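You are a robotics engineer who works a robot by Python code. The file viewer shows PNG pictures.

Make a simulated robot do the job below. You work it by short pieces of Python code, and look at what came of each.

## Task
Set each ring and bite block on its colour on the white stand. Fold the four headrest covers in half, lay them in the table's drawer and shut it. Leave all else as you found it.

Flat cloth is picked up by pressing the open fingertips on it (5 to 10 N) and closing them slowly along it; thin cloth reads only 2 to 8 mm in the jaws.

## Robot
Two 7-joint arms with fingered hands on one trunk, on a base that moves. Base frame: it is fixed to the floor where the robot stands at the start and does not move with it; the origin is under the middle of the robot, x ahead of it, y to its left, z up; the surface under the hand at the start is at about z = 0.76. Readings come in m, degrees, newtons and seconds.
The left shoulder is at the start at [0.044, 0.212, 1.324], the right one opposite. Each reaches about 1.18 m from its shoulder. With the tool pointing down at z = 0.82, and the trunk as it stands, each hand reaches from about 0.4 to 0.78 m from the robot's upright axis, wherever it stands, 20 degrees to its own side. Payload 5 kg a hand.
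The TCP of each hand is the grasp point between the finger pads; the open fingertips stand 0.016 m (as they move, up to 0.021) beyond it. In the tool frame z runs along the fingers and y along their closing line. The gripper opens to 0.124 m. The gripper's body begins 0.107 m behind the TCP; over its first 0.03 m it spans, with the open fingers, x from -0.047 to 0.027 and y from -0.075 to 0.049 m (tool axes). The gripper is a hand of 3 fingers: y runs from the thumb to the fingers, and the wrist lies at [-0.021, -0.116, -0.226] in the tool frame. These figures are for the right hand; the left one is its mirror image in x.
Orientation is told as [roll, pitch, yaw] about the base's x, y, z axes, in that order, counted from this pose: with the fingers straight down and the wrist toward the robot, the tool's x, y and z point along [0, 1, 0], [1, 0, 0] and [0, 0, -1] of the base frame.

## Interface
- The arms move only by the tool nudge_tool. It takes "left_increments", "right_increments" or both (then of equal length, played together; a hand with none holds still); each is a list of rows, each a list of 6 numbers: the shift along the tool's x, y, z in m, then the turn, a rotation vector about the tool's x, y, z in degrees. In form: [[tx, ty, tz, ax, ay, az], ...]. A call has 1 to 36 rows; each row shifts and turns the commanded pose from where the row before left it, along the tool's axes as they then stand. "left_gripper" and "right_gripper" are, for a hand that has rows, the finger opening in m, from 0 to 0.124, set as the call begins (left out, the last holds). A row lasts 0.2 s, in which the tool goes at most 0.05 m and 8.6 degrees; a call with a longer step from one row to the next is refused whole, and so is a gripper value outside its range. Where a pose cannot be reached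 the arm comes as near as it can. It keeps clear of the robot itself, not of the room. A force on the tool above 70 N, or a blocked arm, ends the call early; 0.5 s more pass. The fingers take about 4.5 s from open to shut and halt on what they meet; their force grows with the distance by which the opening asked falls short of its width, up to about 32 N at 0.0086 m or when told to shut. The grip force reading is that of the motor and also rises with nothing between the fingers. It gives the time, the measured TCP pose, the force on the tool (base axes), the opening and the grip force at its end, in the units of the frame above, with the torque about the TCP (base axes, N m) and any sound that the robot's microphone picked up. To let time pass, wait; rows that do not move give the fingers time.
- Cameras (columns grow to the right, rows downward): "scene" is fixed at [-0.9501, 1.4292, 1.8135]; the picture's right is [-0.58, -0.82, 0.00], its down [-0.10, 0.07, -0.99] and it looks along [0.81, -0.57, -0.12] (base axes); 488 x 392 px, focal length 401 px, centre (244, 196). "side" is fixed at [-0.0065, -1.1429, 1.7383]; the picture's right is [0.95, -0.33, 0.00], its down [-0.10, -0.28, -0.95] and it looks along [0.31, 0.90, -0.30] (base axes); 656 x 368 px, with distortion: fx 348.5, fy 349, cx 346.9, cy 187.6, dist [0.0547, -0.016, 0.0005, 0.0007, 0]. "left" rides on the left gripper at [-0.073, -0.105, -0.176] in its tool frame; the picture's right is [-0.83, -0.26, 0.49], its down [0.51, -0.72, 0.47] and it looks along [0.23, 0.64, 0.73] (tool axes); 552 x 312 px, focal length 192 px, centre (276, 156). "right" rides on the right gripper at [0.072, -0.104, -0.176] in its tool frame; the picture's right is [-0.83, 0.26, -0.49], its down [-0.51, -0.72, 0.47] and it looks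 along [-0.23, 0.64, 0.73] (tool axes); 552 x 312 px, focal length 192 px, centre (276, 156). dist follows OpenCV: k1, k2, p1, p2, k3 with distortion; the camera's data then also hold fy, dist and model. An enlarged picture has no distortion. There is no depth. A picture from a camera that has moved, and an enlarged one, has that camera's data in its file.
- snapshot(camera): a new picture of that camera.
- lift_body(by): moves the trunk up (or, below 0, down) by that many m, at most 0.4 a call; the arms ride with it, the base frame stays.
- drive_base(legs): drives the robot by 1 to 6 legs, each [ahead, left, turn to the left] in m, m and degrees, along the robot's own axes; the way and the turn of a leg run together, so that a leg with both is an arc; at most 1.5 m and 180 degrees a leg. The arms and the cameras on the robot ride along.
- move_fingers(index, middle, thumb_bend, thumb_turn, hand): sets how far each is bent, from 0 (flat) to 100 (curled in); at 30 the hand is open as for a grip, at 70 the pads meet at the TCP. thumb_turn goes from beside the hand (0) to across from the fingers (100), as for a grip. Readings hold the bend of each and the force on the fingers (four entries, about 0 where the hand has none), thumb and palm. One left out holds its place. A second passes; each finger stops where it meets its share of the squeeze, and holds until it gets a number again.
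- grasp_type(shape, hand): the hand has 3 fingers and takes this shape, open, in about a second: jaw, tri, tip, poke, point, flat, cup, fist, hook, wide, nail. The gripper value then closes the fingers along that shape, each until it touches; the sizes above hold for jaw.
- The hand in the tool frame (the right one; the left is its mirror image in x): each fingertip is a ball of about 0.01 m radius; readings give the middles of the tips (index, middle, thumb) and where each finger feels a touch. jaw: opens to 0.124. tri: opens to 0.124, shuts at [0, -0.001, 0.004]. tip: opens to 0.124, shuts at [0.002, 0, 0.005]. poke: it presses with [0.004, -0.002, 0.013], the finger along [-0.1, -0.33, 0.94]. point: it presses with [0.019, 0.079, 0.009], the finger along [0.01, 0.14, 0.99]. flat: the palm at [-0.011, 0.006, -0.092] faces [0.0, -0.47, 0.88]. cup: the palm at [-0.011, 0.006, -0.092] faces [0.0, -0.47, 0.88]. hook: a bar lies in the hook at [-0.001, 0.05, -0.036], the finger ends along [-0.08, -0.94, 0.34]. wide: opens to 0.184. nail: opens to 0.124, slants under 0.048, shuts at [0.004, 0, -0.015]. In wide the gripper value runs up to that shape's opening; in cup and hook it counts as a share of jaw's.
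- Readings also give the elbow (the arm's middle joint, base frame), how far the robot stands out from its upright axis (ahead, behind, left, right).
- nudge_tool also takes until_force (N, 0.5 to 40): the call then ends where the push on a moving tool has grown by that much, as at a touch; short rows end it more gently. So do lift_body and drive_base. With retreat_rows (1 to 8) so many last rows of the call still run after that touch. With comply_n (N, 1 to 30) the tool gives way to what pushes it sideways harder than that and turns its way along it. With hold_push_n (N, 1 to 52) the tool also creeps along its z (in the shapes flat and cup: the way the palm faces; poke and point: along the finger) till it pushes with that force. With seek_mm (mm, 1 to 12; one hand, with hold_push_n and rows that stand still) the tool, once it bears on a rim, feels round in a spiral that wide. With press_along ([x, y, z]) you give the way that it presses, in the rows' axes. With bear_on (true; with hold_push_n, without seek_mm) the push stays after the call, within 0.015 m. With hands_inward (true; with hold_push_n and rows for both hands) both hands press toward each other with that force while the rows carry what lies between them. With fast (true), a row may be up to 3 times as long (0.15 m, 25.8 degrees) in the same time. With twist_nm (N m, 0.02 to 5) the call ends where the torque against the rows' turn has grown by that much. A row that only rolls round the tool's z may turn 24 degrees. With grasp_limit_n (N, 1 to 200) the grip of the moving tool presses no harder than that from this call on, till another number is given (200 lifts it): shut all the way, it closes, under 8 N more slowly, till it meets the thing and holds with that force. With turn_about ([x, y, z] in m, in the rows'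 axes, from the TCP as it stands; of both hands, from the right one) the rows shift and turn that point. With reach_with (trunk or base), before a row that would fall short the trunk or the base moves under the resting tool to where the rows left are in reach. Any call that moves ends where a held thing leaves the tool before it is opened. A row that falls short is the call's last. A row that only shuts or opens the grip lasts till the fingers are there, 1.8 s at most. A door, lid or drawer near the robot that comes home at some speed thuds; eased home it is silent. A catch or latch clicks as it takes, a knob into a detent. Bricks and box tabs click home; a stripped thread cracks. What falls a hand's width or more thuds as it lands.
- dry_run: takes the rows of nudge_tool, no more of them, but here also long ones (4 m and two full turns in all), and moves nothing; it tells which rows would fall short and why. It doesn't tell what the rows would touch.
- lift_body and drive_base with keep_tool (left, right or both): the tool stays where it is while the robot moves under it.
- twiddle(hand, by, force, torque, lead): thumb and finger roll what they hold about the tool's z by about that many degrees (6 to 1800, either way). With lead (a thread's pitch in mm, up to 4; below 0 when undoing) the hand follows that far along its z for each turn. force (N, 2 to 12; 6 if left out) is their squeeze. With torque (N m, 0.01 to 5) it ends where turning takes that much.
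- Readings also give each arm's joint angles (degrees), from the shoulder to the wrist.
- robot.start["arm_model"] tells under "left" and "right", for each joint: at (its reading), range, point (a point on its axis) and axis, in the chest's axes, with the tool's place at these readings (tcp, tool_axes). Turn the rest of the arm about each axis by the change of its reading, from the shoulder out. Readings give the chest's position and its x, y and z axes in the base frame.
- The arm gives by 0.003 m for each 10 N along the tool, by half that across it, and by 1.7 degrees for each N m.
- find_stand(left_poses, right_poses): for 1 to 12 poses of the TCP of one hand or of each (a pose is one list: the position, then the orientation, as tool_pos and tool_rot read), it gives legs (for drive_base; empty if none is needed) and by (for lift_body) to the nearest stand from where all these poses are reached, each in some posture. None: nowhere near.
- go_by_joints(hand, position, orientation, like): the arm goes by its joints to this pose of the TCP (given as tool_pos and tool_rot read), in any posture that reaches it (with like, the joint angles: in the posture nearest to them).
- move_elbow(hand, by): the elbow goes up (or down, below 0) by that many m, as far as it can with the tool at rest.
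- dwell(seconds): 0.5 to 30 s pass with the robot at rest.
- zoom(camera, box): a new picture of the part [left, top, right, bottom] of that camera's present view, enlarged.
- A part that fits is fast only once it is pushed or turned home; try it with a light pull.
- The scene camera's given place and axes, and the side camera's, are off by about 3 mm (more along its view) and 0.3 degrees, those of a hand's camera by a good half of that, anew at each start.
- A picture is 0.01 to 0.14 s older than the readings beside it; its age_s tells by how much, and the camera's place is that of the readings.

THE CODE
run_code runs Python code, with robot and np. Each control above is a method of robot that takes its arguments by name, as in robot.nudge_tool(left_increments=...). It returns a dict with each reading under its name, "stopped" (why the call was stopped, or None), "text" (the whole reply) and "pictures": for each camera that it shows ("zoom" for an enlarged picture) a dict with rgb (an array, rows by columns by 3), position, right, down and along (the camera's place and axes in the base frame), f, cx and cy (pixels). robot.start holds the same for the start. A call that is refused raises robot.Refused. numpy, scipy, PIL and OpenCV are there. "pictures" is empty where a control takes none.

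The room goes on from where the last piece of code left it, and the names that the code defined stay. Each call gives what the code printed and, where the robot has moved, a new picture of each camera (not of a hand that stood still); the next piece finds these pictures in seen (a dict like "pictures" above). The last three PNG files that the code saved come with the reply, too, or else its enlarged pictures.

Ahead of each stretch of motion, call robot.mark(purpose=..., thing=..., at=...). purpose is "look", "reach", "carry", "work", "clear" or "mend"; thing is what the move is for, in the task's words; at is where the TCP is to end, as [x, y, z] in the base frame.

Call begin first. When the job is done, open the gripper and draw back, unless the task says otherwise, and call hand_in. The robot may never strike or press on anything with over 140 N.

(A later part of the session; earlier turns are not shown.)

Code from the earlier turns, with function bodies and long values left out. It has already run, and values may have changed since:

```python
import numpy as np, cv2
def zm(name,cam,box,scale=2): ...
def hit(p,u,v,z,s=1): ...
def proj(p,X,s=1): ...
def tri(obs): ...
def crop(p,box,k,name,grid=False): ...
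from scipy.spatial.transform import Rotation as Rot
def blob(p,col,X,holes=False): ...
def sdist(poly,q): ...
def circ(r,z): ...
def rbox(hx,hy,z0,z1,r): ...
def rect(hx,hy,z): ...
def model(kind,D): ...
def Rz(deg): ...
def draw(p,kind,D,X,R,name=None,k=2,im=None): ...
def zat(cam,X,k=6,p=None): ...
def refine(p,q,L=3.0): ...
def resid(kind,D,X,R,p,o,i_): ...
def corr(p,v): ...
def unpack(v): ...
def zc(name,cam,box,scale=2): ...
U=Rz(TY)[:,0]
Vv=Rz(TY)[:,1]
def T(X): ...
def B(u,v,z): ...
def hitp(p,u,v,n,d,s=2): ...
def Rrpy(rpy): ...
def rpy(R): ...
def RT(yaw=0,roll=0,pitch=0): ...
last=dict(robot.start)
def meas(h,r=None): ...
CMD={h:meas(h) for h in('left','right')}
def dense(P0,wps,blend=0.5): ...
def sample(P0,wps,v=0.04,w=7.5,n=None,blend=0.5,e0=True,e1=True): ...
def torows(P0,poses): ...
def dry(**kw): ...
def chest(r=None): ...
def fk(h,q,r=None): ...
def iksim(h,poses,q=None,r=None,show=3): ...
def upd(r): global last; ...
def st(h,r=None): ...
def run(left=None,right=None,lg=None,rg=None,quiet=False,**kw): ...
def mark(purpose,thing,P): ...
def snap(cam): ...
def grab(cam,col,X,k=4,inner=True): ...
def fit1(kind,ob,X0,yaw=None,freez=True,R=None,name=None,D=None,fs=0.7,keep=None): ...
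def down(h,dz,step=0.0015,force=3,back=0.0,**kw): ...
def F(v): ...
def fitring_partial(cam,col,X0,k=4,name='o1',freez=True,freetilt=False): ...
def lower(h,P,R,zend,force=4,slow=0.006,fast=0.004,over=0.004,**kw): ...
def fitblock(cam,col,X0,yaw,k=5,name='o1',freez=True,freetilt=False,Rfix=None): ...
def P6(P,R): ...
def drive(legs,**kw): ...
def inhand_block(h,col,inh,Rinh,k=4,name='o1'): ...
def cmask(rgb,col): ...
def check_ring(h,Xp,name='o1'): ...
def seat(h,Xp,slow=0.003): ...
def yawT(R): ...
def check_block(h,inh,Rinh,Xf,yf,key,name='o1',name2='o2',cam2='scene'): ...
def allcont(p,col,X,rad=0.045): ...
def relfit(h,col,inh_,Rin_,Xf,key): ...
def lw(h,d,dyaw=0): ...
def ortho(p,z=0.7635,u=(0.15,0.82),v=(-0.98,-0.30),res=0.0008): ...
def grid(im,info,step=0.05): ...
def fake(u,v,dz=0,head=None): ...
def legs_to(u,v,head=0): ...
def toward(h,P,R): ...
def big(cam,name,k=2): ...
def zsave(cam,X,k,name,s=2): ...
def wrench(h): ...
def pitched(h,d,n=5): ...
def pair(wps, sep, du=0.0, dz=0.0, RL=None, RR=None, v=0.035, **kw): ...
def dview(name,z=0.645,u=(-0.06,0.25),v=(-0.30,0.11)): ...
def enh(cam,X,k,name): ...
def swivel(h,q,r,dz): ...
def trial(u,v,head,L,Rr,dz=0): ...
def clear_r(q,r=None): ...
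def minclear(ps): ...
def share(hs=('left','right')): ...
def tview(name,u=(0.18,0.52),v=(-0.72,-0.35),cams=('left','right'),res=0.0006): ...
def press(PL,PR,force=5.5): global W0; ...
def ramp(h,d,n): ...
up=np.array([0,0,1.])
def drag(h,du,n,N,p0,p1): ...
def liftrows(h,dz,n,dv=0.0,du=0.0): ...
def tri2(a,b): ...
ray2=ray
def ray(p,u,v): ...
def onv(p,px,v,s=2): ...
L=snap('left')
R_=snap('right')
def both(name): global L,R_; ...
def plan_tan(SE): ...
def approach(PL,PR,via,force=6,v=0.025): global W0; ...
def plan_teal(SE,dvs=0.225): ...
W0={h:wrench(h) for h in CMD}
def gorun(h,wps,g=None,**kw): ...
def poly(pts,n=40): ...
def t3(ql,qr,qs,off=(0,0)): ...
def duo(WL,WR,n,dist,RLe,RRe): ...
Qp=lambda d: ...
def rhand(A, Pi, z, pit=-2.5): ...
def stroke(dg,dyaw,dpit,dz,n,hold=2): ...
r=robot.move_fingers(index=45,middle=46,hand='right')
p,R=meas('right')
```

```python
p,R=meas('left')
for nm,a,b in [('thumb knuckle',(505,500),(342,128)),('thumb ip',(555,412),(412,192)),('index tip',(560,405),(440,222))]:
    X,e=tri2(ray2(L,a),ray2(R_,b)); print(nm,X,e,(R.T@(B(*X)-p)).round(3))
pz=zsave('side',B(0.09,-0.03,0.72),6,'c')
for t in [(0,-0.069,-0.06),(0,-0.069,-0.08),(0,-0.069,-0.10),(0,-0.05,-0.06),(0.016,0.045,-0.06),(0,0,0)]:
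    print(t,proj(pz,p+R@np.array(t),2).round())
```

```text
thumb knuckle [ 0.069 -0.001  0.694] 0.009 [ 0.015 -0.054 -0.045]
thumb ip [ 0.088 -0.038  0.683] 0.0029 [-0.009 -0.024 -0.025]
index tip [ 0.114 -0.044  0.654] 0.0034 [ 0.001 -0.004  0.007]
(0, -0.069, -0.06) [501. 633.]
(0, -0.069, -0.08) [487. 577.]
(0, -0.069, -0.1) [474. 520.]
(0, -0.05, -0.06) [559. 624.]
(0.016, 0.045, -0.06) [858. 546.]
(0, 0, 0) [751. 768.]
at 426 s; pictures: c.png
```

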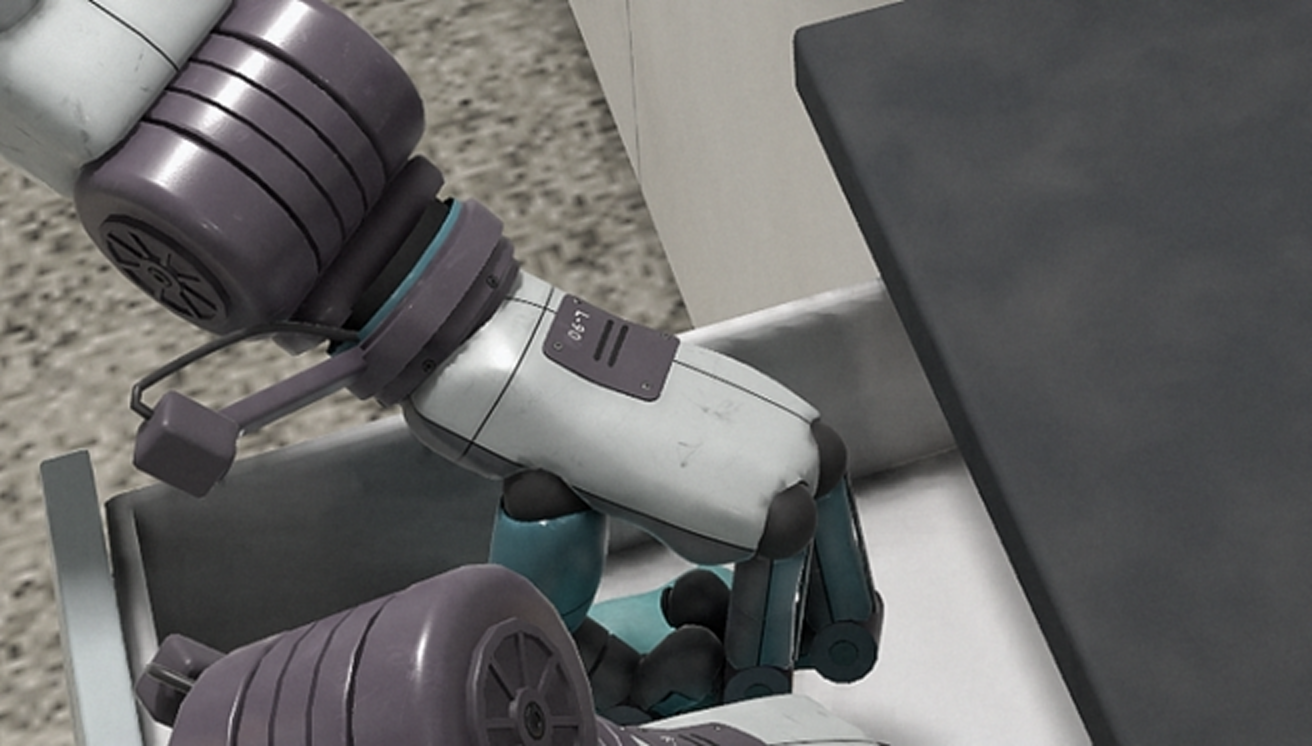

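```python
CMD['left']=meas('left')
RLq=Qp(9)@RT(-10); tipL=np.array([-0.004,0.002,0.004])
atL=lambda u,v,z:(B(u,v,z)-RLq@tipL,RLq)
p,R=CMD['left']
wps=[(p+up*0.03,R),atL(0.075,0.02,0.70),atL(0.047,0.047,0.685)]
print(dry(left=sample(CMD['left'],wps,v=0.025))['text'][:200])
mark('mend','teal headrest cover',wps[-1][0])
gorun('left',wps,v=0.025)
W0['left']=wrench('left')
both('b'); dview('a',z=0.652)
```

```text
every row is in reach
left fingertips at the last pose, as now bent (base frame): [[0.034, 0.05, 0.689], [0.048, 0.069, 0.745], [0.044, 0.048, 0.739]]
t 428.3 stopped None ["left joints allow a turn about the tool's z of: [200.0, -140.0]"]
left T [0.0466 0.0509 0.6893] rpy [ -1.3   8.8 -10.4] w 0.0 grip 0.2 F [-0.4, -0.4, 0.5] ff [0.0, 0.1, 0.0, 0.0, 0.1, 0.0] elb [-0.34  0.34  1.13] q [49.5, 64.6, -69.1, 105.0, 36.7, -42.2, 45.5]
at 428 s; pictures: scene, left, side, b.png, a.png
```

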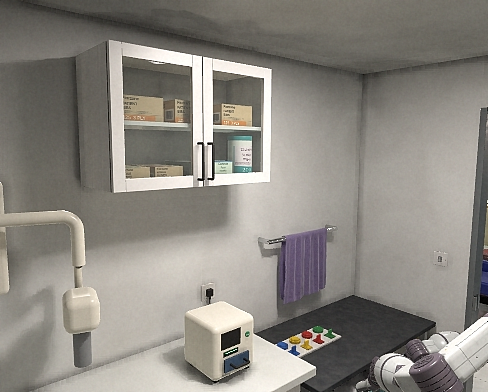

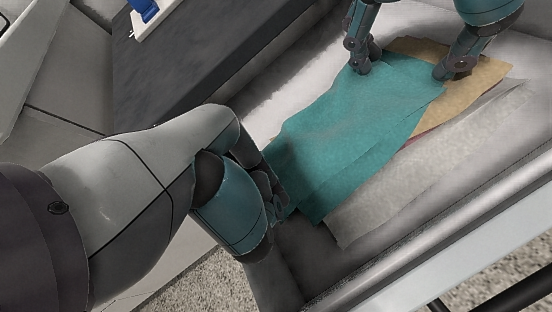

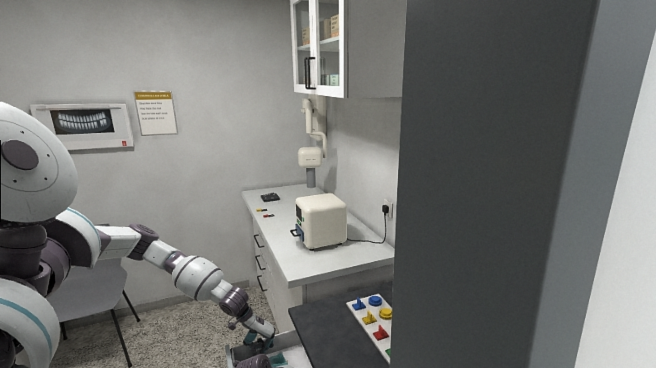

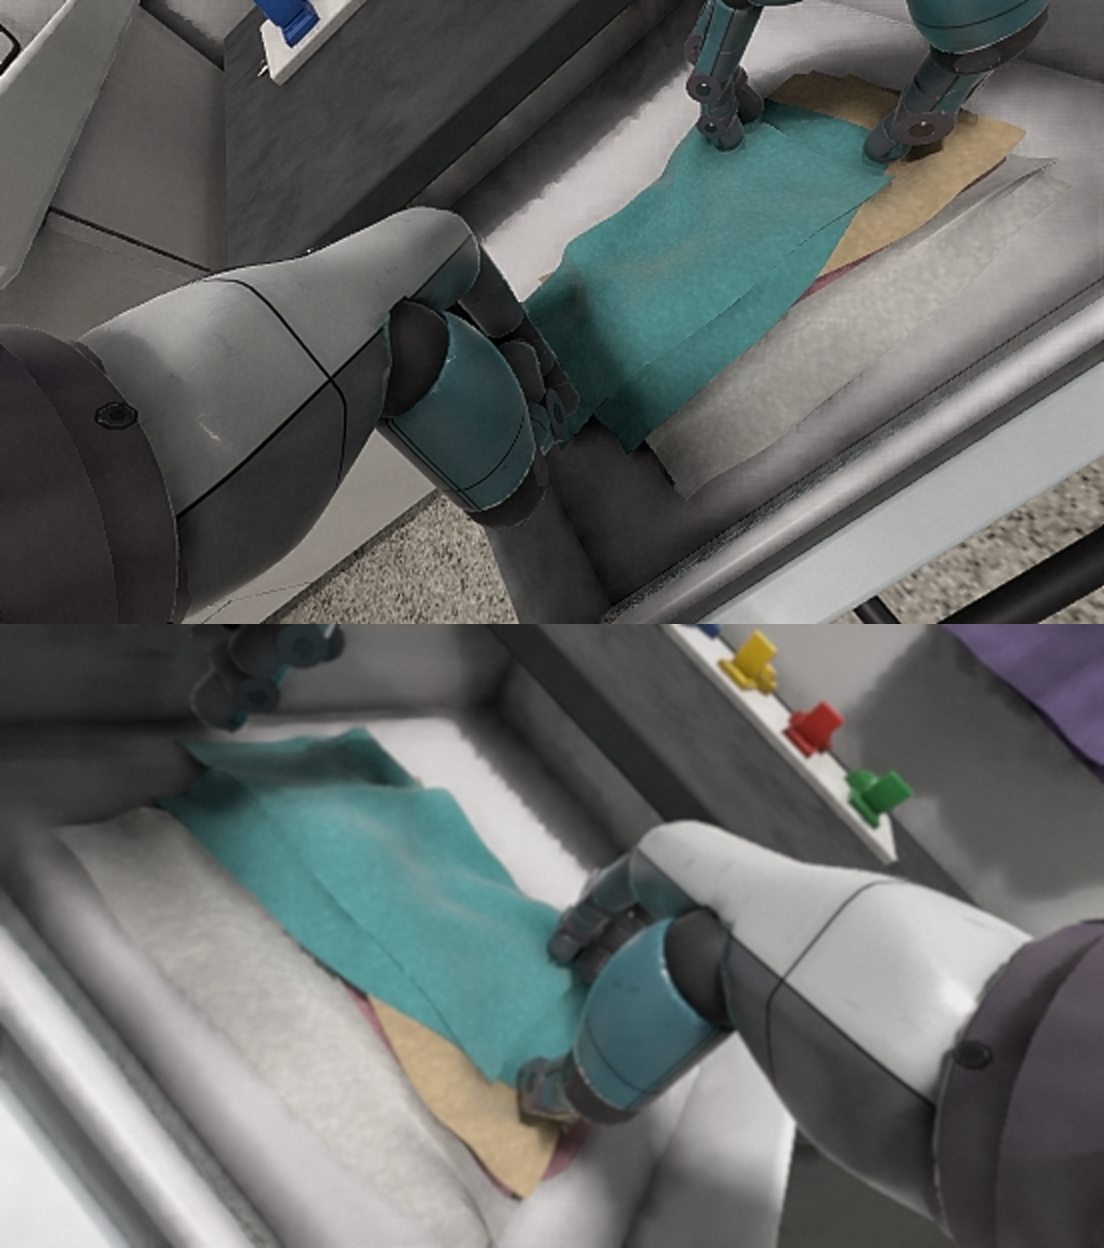

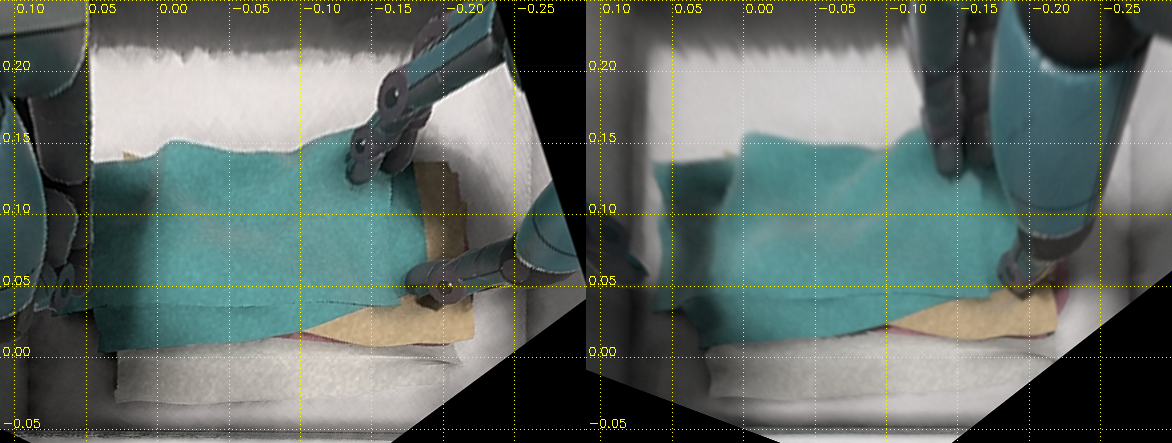

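```python
RLq=Rot.from_rotvec(np.radians(7)*U).as_matrix()@Qp(8)@RT(-10); print('tool z',T(RLq[:,2]))
assert T(RLq[:,2])[1]>0
ps=sample(CMD['left'],[atL(0.043,0.057,0.672),atL(0.042,0.057,0.657)],n=6)
mark('mend','teal headrest cover',atL(0.016,0.042,0.654)[0])
run(left=ps)
dn=[float(x) for x in RLq.T@(-up)]
run(left=[CMD['left']]*5,hold_push_n=2.5,press_along=dn)
share(('left',))
p,R=meas('left'); print([T(p+R@np.array(t)) for t in last['left_fingertips']])
both('b'); dview('a',z=0.65)
```

```text
tool z [-0.1392  0.1207 -0.9829]
left T [0.0413 0.0605 0.661 ] rpy [ 5.8  9.  -9.3] w 0.0 grip 0.0 F [-0.4, -0.6, 0.6] ff [0.0, 0.0, 0.0, 0.0, 0.0, 0.0] elb [-0.33  0.33  1.11] q [48.2, 62.2, -70.5, 103.9, 26.7, -46.8, 49.5]
   err [-0.     -0.0002 -0.0006]
t 430.1 stopped None ["left joints allow a turn about the tool's z of: [210.0, -100.0]"]
left T [0.0411 0.0609 0.6595] rpy [ 5.8  9.  -9.3] w 0.0 grip 0.0 F [-0.6, 0.7, 4.0] ff [2.5, 0.0, 0.1, 0.1, 0.0, 0.0] elb [-0.33  0.33  1.11] q [48.1, 62.1, -70.4, 103.7, 26.6, -46.7, 49.5]
   err [-0.0002  0.0002 -0.0021]
t 431.6 stopped None ["left joints allow a turn about the tool's z of: [210.0, -100.0]"]
left F [-0.1  1.1  3.5] tau [-0.07  0.09 -0.03] centre of pressure u,v -0.0244 -0.0255 [[-0.0053, -0.0017, 0.0031], [0.0129, -0.0037, -0.0567], [-0.008, -0.004, -0.05]]
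[array([0.0381, 0.0564, 0.6562]), array([0.0475, 0.0671, 0.7171]), array([0.0426, 0.0475, 0.7085])]
at 432 s; pictures: scene, left, side, b.png, a.png
```

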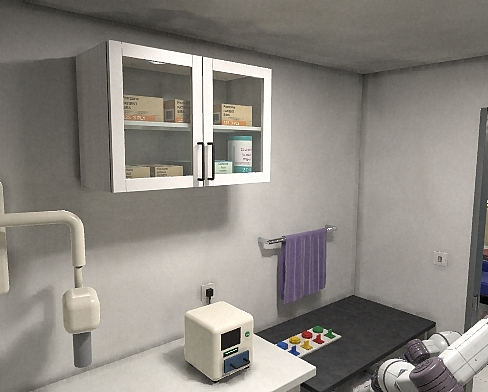

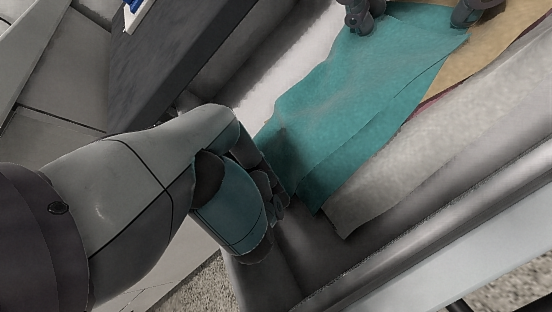

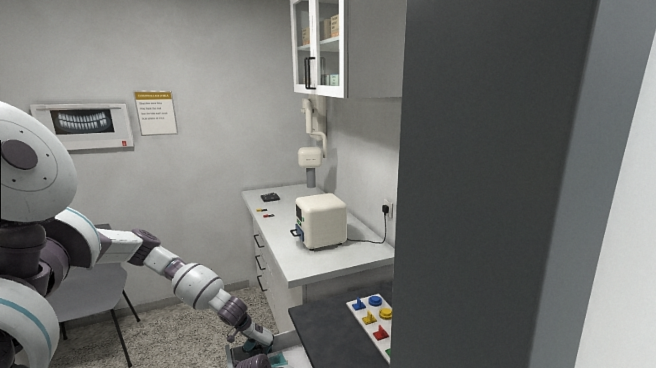

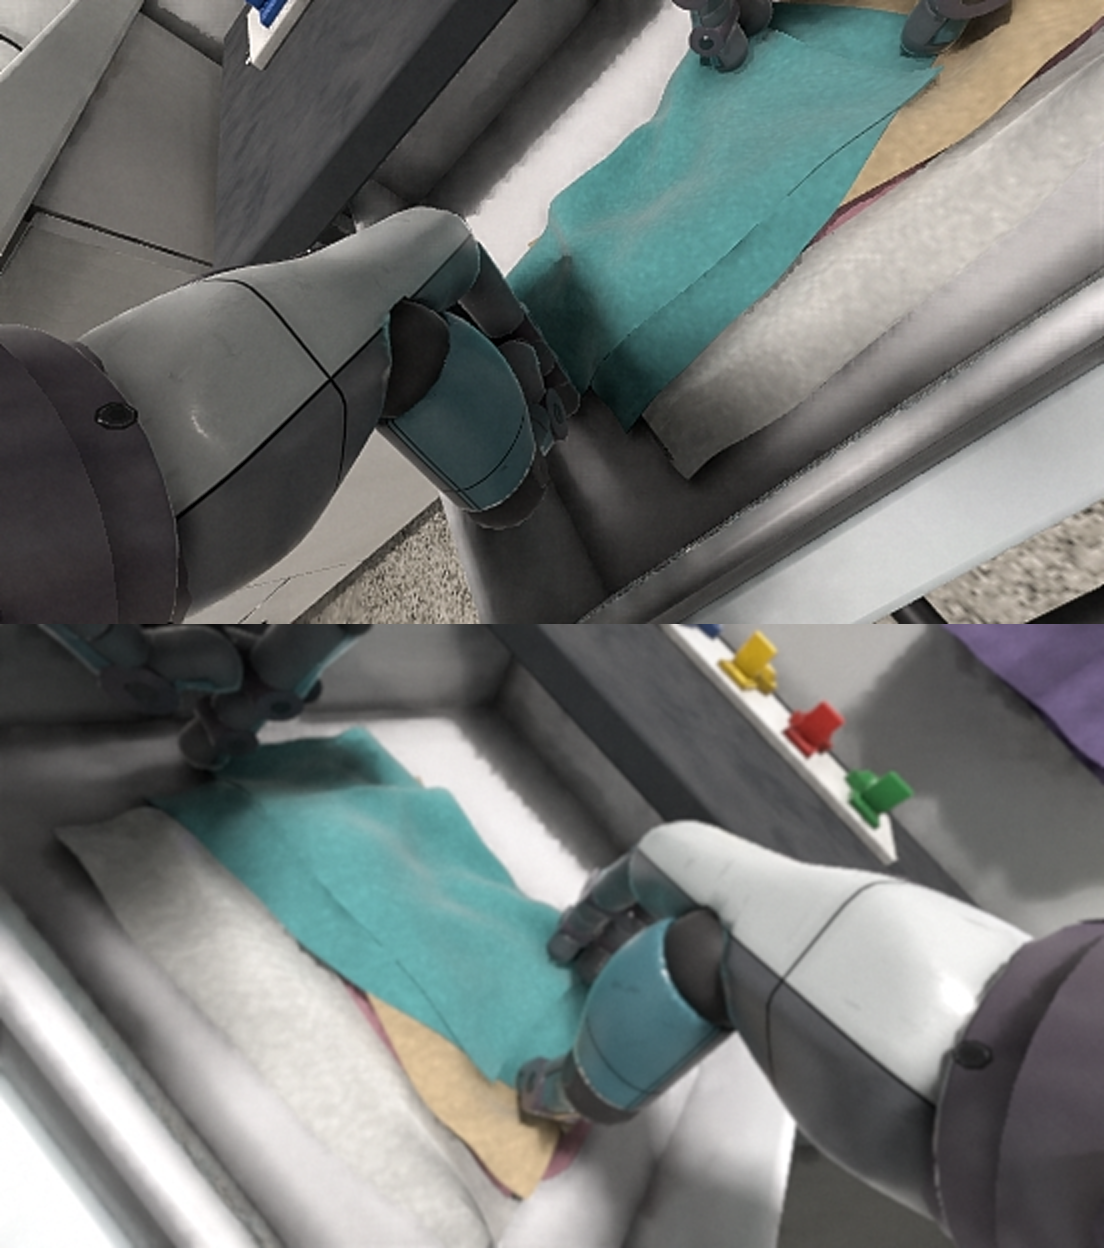

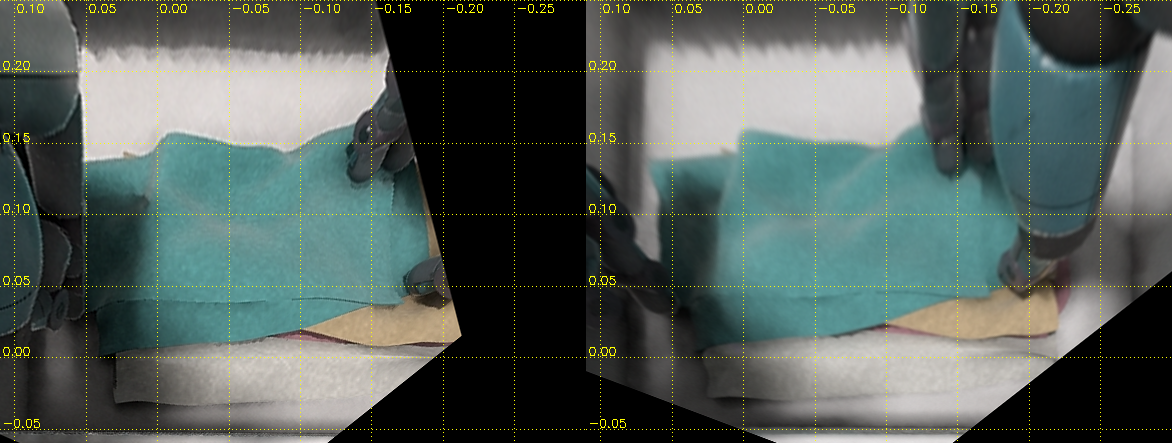

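```python
pb=zsave('right',B(0.04,0.05,0.655),5.5,'a')
pa=zsave('left',B(0.04,0.05,0.65),5,'b')
```

```text
at 432 s; pictures: a.png, b.png
```

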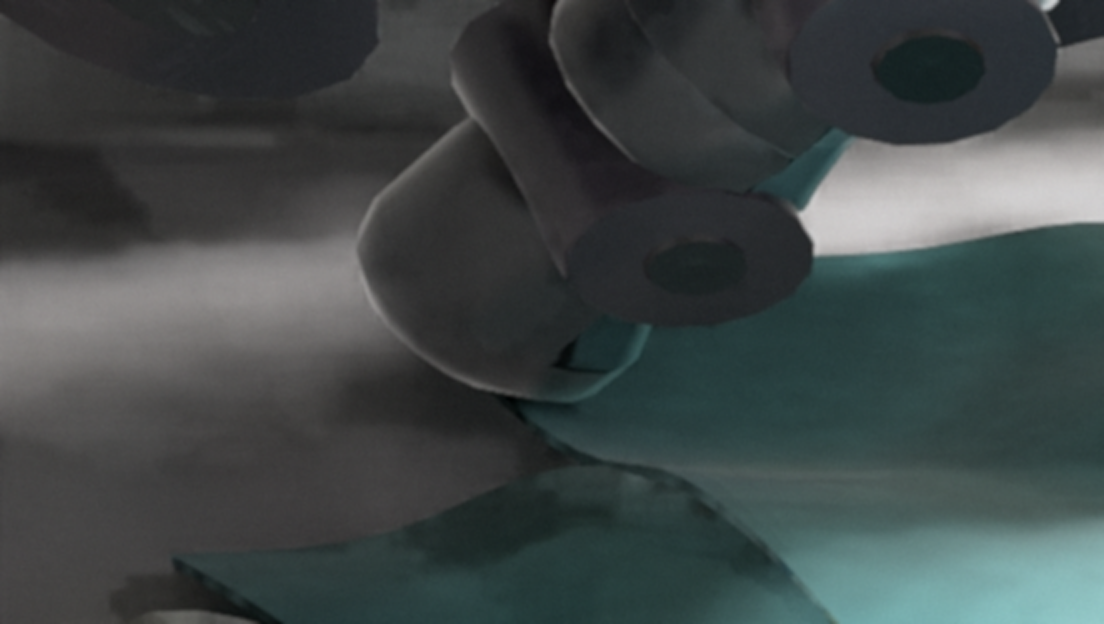

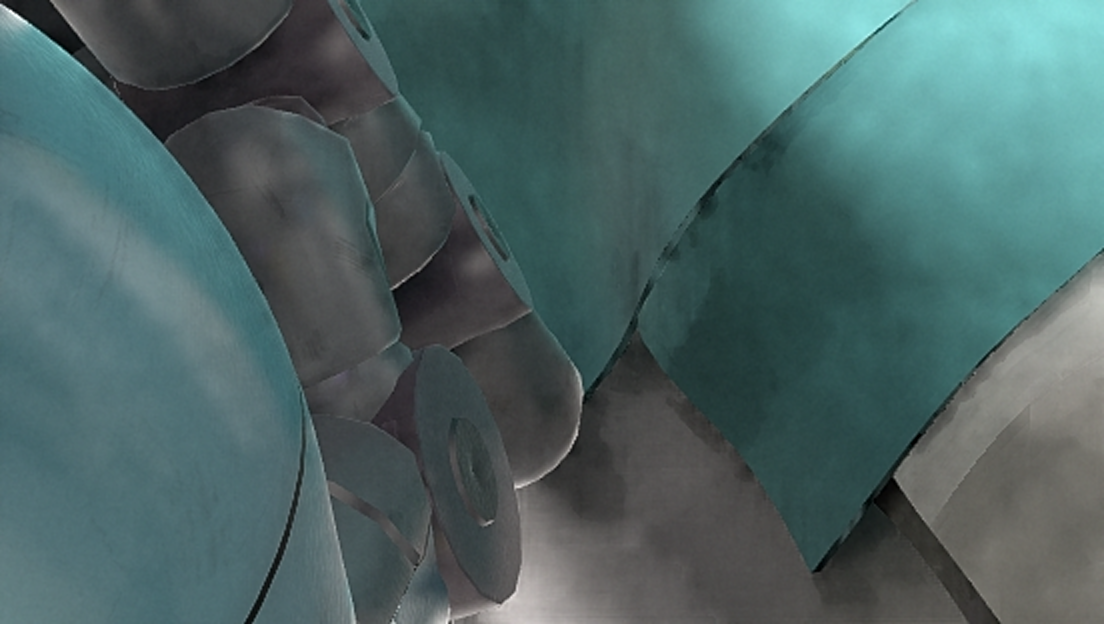

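```python
p,R=CMD['left']
ps=sample(CMD['left'],[(p+up*0.011,R),(p+up*0.011+U*0.014,R),(p+up*0.003+U*0.014,R)],n=7)
mark('mend','teal headrest cover',ps[-1][0])
run(left=ps,quiet=True)
run(left=[CMD['left']]*4,hold_push_n=2.5,press_along=dn)
share(('left',))
p,R=meas('left'); print([T(p+R@np.array(t)) for t in last['left_fingertips']])
pb=zsave('right',B(0.04,0.05,0.655),4.5,'a')
pa=zsave('left',B(0.04,0.05,0.65),4,'b')
```

```text
t 433.3 stopped None ["left joints allow a turn about the tool's z of: [200.0, -100.0]"]
left T [0.0556 0.0604 0.661 ] rpy [ 5.8  8.9 -9.3] w 0.0 grip 0.0 F [-0.1, -0.2, 3.0] ff [1.5, 0.0, 0.1, 0.1, 0.1, 0.1] elb [-0.33  0.32  1.11] q [49.0, 61.1, -70.0, 102.2, 28.1, -46.8, 47.9]
   err [ 0.0005 -0.0005 -0.0015]
t 434.4 stopped None ["left joints allow a turn about the tool's z of: [200.0, -100.0]"]
left F [0.3 0.2 2.5] tau [ 0.    0.03 -0.01] centre of pressure u,v -0.0139 0.0001 [[-0.0044, 0.0008, 0.0039], [0.0129, -0.0037, -0.0567], [-0.008, -0.004, -0.05]]
[array([0.0551, 0.0565, 0.6566]), array([0.062 , 0.0666, 0.7186]), array([0.0571, 0.047 , 0.71  ])]
at 434 s; pictures: scene, left, side, a.png, b.png
```

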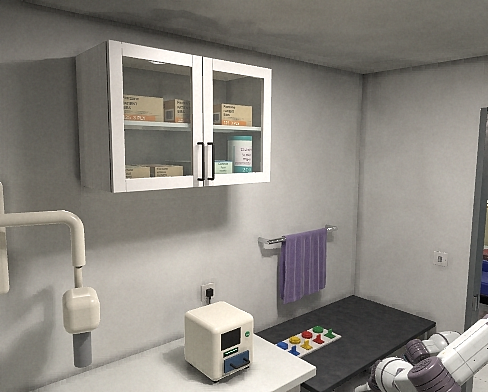

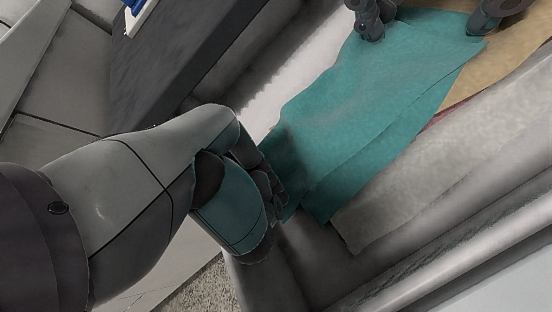

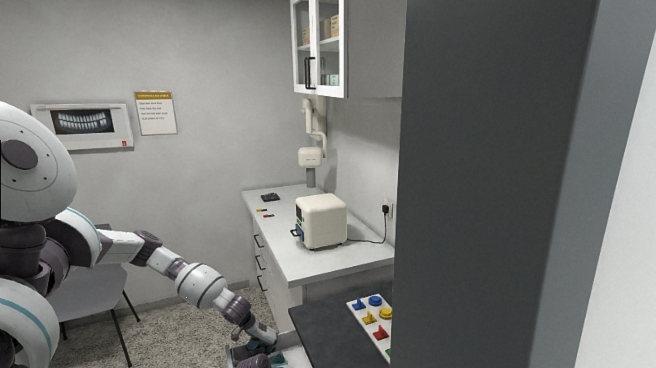

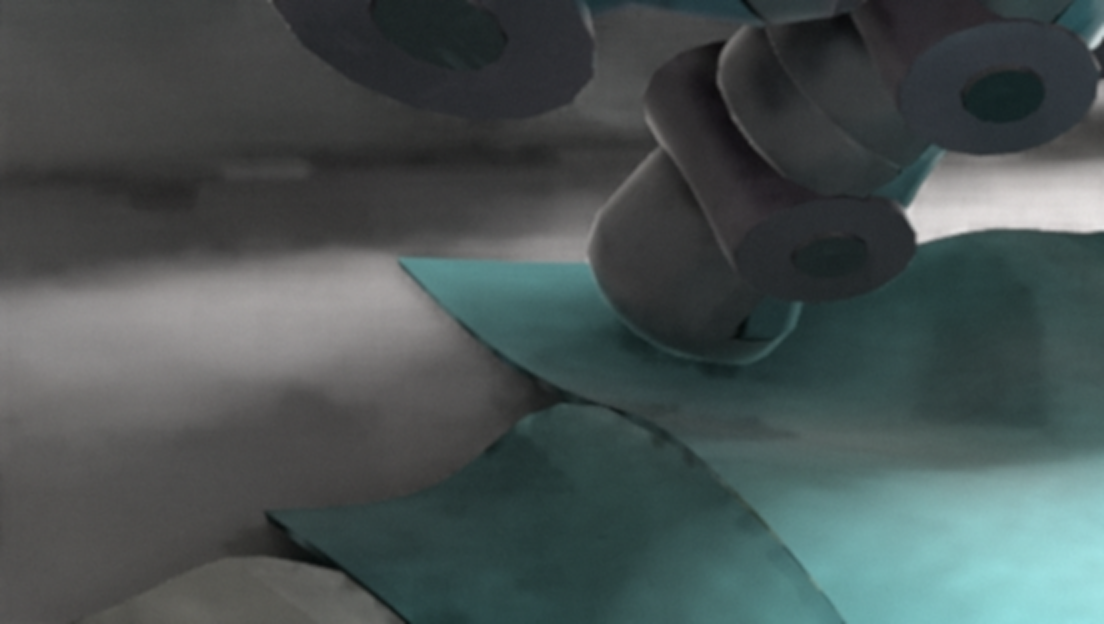

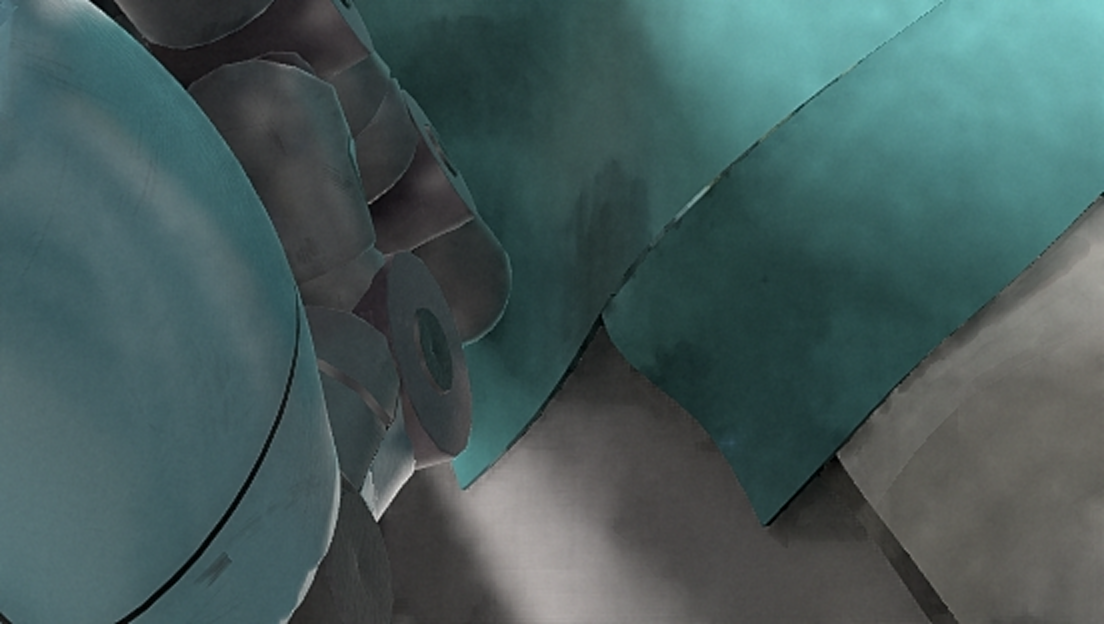

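```python
p,R=CMD['left']
ps=sample(CMD['left'],[(p-U*0.016-Vv*0.005,R),(p-U*0.032-Vv*0.015,R)],n=7)
mark('mend','teal headrest cover',ps[-1][0])
run(left=ps,hold_push_n=2.5,press_along=dn)
share()
p,R=meas('left'); print([T(p+R@np.array(t)) for t in last['left_fingertips']])
both('b'); dview('a',z=0.652)
```

```text
left T [0.0234 0.0463 0.6606] rpy [ 5.8  8.9 -9.3] w 0.0 grip 0.0 F [0.5, -0.1, 2.7] ff [2.2, 0.1, 0.0, 0.0, 0.0, 0.0] elb [-0.34  0.33  1.11] q [45.9, 62.2, -69.5, 106.5, 24.0, -48.5, 51.7]
   err [-0.0002  0.0009 -0.0004]
t 436.1 stopped None ["left joints allow a turn about the tool's z of: [210.0, -130.0]"]
left F [0.9 0.2 2.2] tau [-0.04 -0.05 -0.01] centre of pressure u,v 0.0147 -0.0216 [[-0.0056, 0.0013, 0.0042], [0.0129, -0.0037, -0.0567], [-0.0079, -0.0053, -0.0508]]
right F [0.3 0.1 3. ] tau [-0.01  0.05  0.  ] centre of pressure u,v -0.0184 -0.0022 [[0.0095, 0.0487, 0.005], [-0.0157, 0.0473, 0.0043], [-0.0004, -0.0362, 0.0037]]
[array([0.0231, 0.0411, 0.6557]), array([0.0297, 0.0524, 0.7182]), array([0.0237, 0.0331, 0.7106])]
at 436 s; pictures: scene, left, side, b.png, a.png
```

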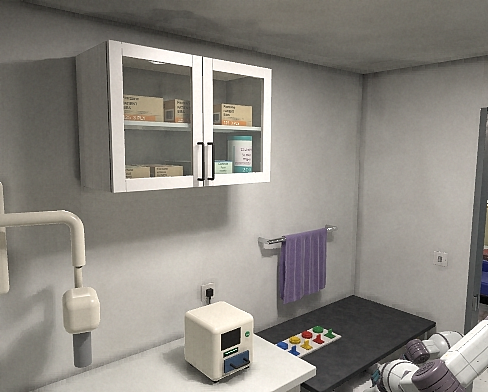

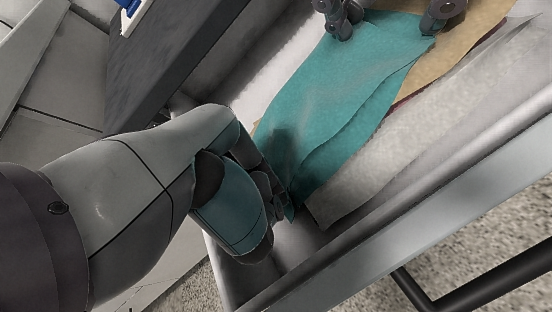

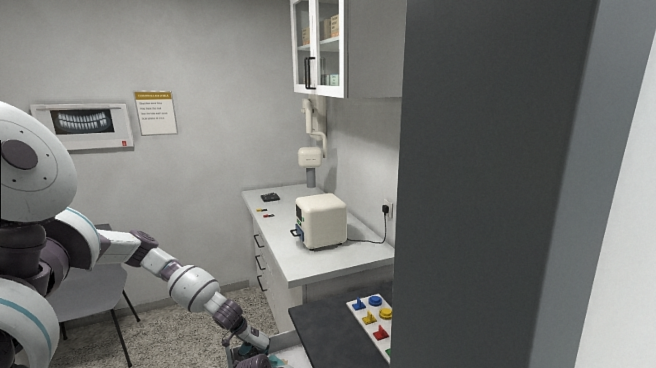

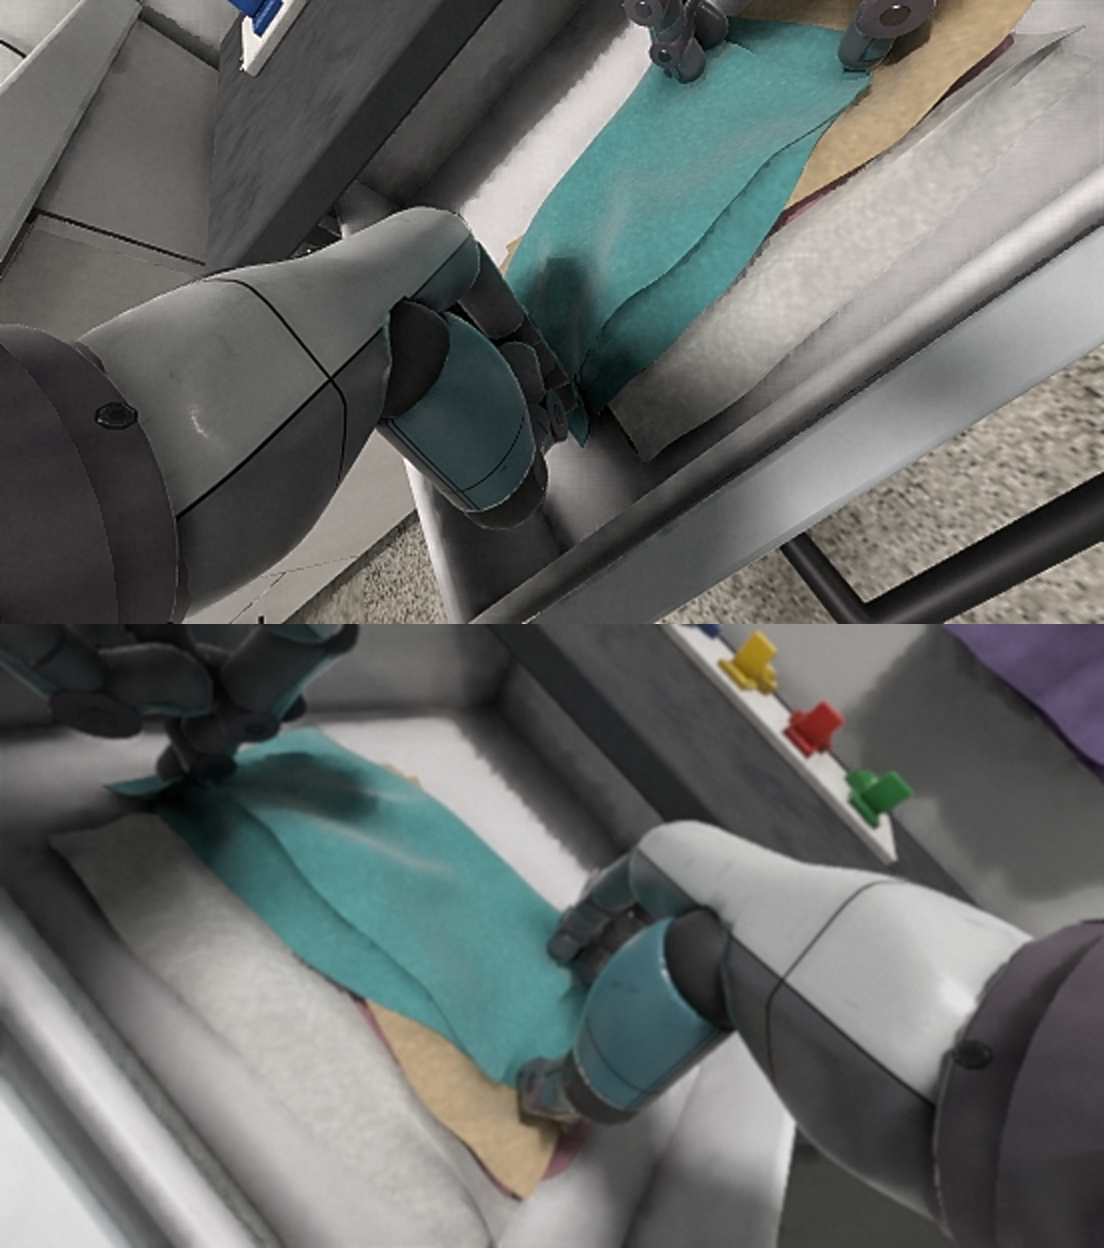

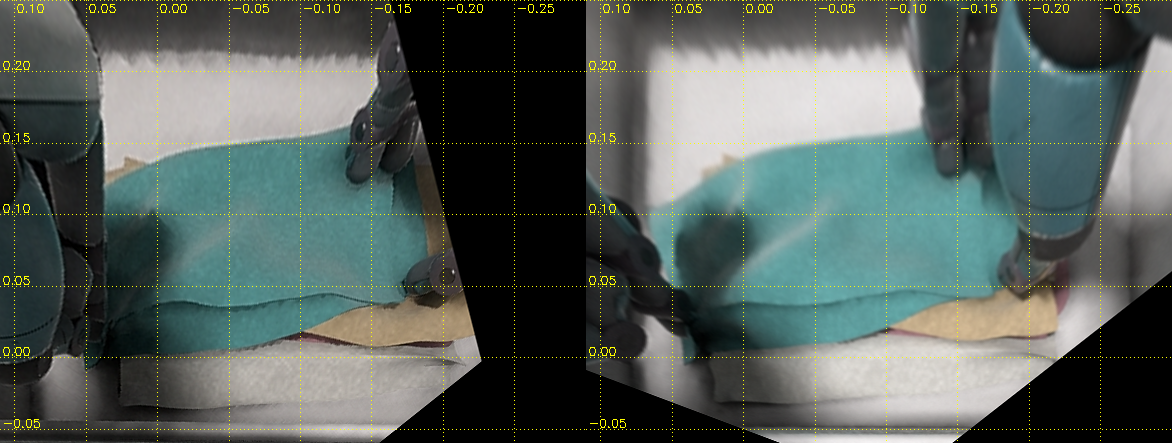

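```python
CMD['right']=meas('right')
pl0,Rl0=CMD['left']; pr0,Rr0=CMD['right']
wl=[(pl0+up*0.03,Rl0),(B(0.04,0.02,0.76),RT(-10)),(B(0.03,0.0,0.80),RT(-12))]
wr=[(pr0+up*0.03,Rr0),(B(0.08,-0.19,0.77),RT(15)),(B(0.07,-0.22,0.82),RT(10))]
pl=sample(CMD['left'],wl,n=10); pr=sample(CMD['right'],wr,n=10)
mark('clear','teal headrest cover',wl[-1][0])
r=run(left=pl,right=pr)
both('b'); dview('a',z=0.66)
```

```text
left T [0.0269 0.0416 0.7007] rpy [ 5.1  7.5 -9.4] w 0.0 grip 0.0 F [-0.3, -0.4, 0.2] ff [0.0, 0.0, 0.0, 0.1, 0.1, 0.0] elb [-0.35  0.34  1.13] q [46.6, 64.7, -67.8, 111.0, 25.5, -50.0, 51.9]
   err [-0.0031  0.0416 -0.0993]
right T [ 0.0865 -0.1742  0.7089] rpy [ 0.1 -1.  21.8] w 0.0707 grip 0.1 F [0.1, 0.0, 0.1] ff [0.1, 0.1, 0.1, 0.1, 0.0, 0.0] elb [-0.23 -0.62  0.92] q [45.7, 18.3, -63.4, 98.7, 6.9, -67.0, 45.7]
   err [ 0.0165  0.0458 -0.1111]
t 437.4 stopped stopped in row 4 (right hand): the held thing left the tool; the commanded pose is now the measured one ["left joints allow a turn about the tool's z of: [210.0, -90.0]", "right joints allow a turn about the tool's z of: [110.0, -220.0]", 'stopped in row 4 (right hand): the held thing left the tool; the commanded pose is now the measured one']
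at 437 s; pictures: scene, right, left, side, b.png, a.png
```

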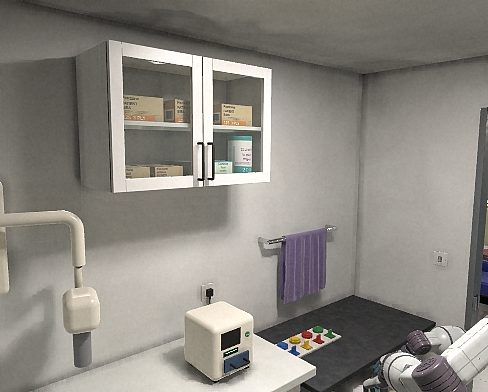

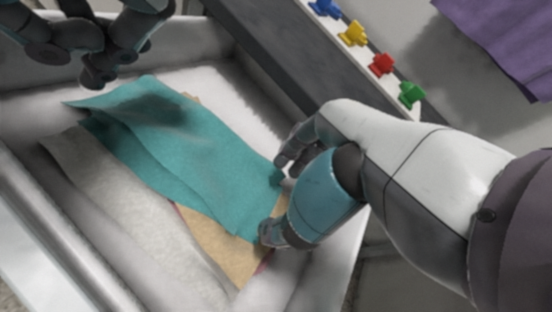

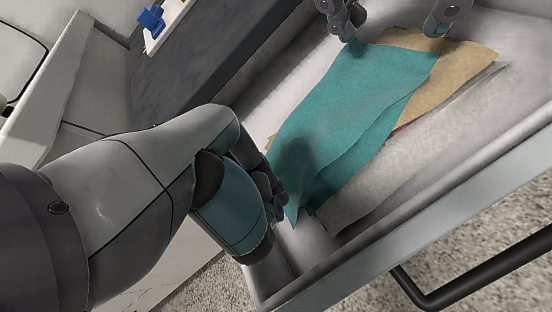

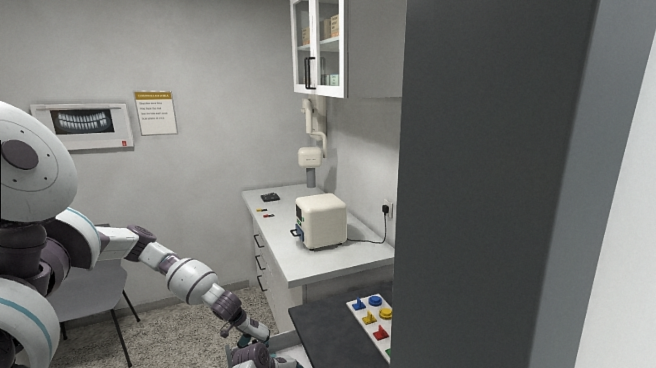

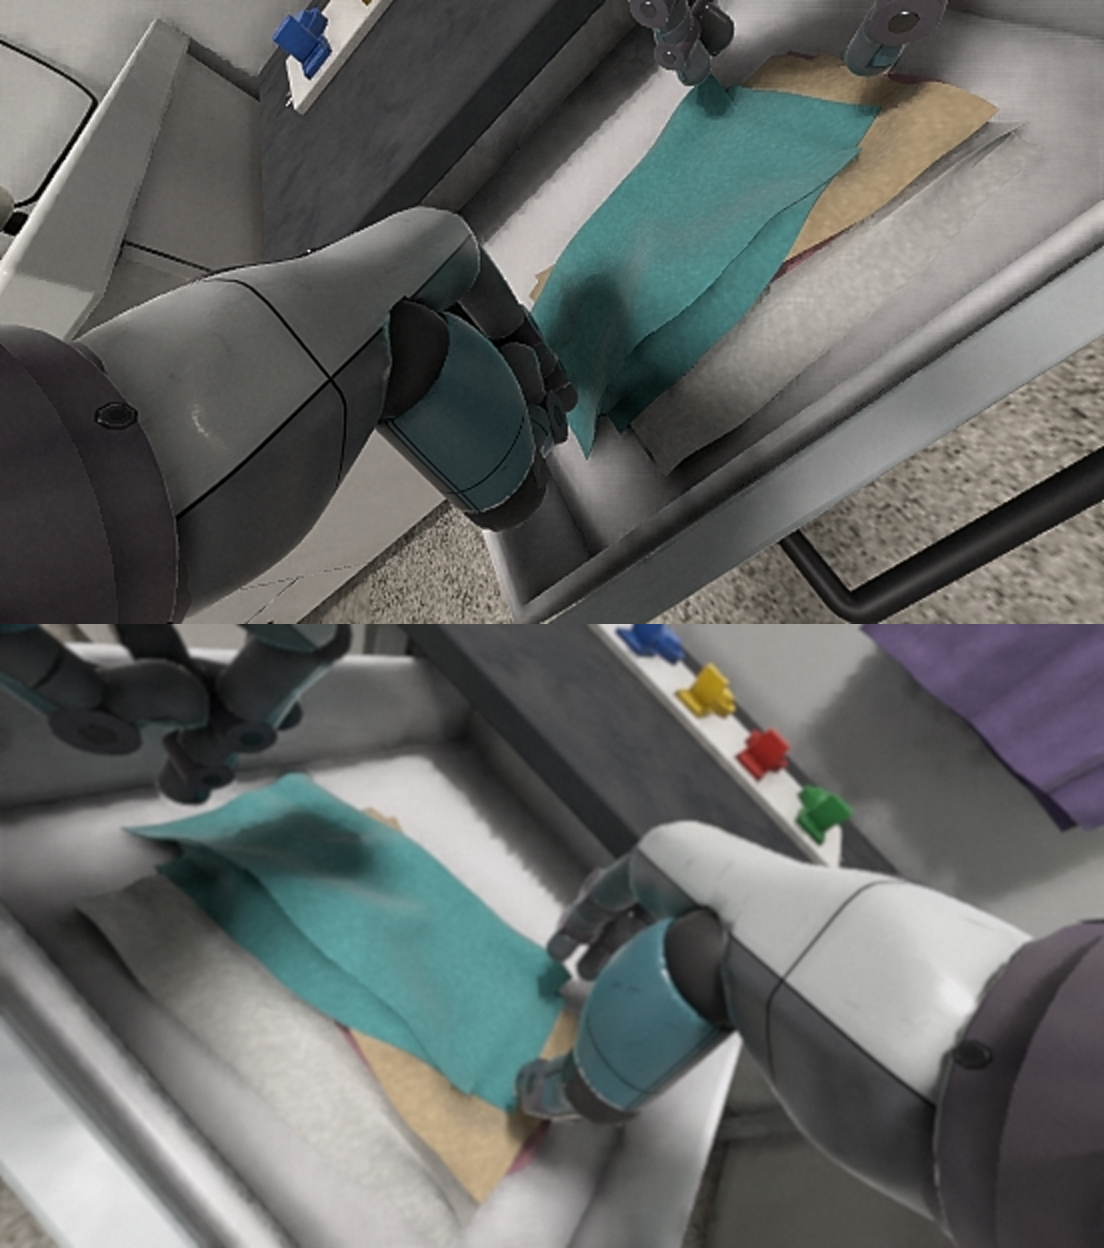

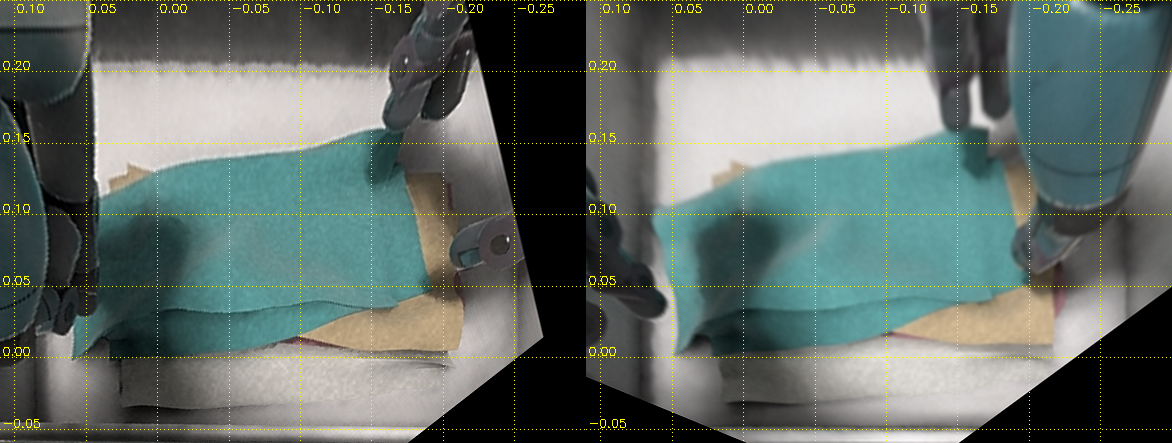

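```python
pb=zsave('right',B(0.04,0.03,0.66),3,'a')
pa=zsave('left',B(0.02,0.01,0.66),3,'b')
pc=zsave('left',B(0.08,-0.17,0.66),3,'c')
```

```text
at 437 s; pictures: a.png, b.png, c.png
```

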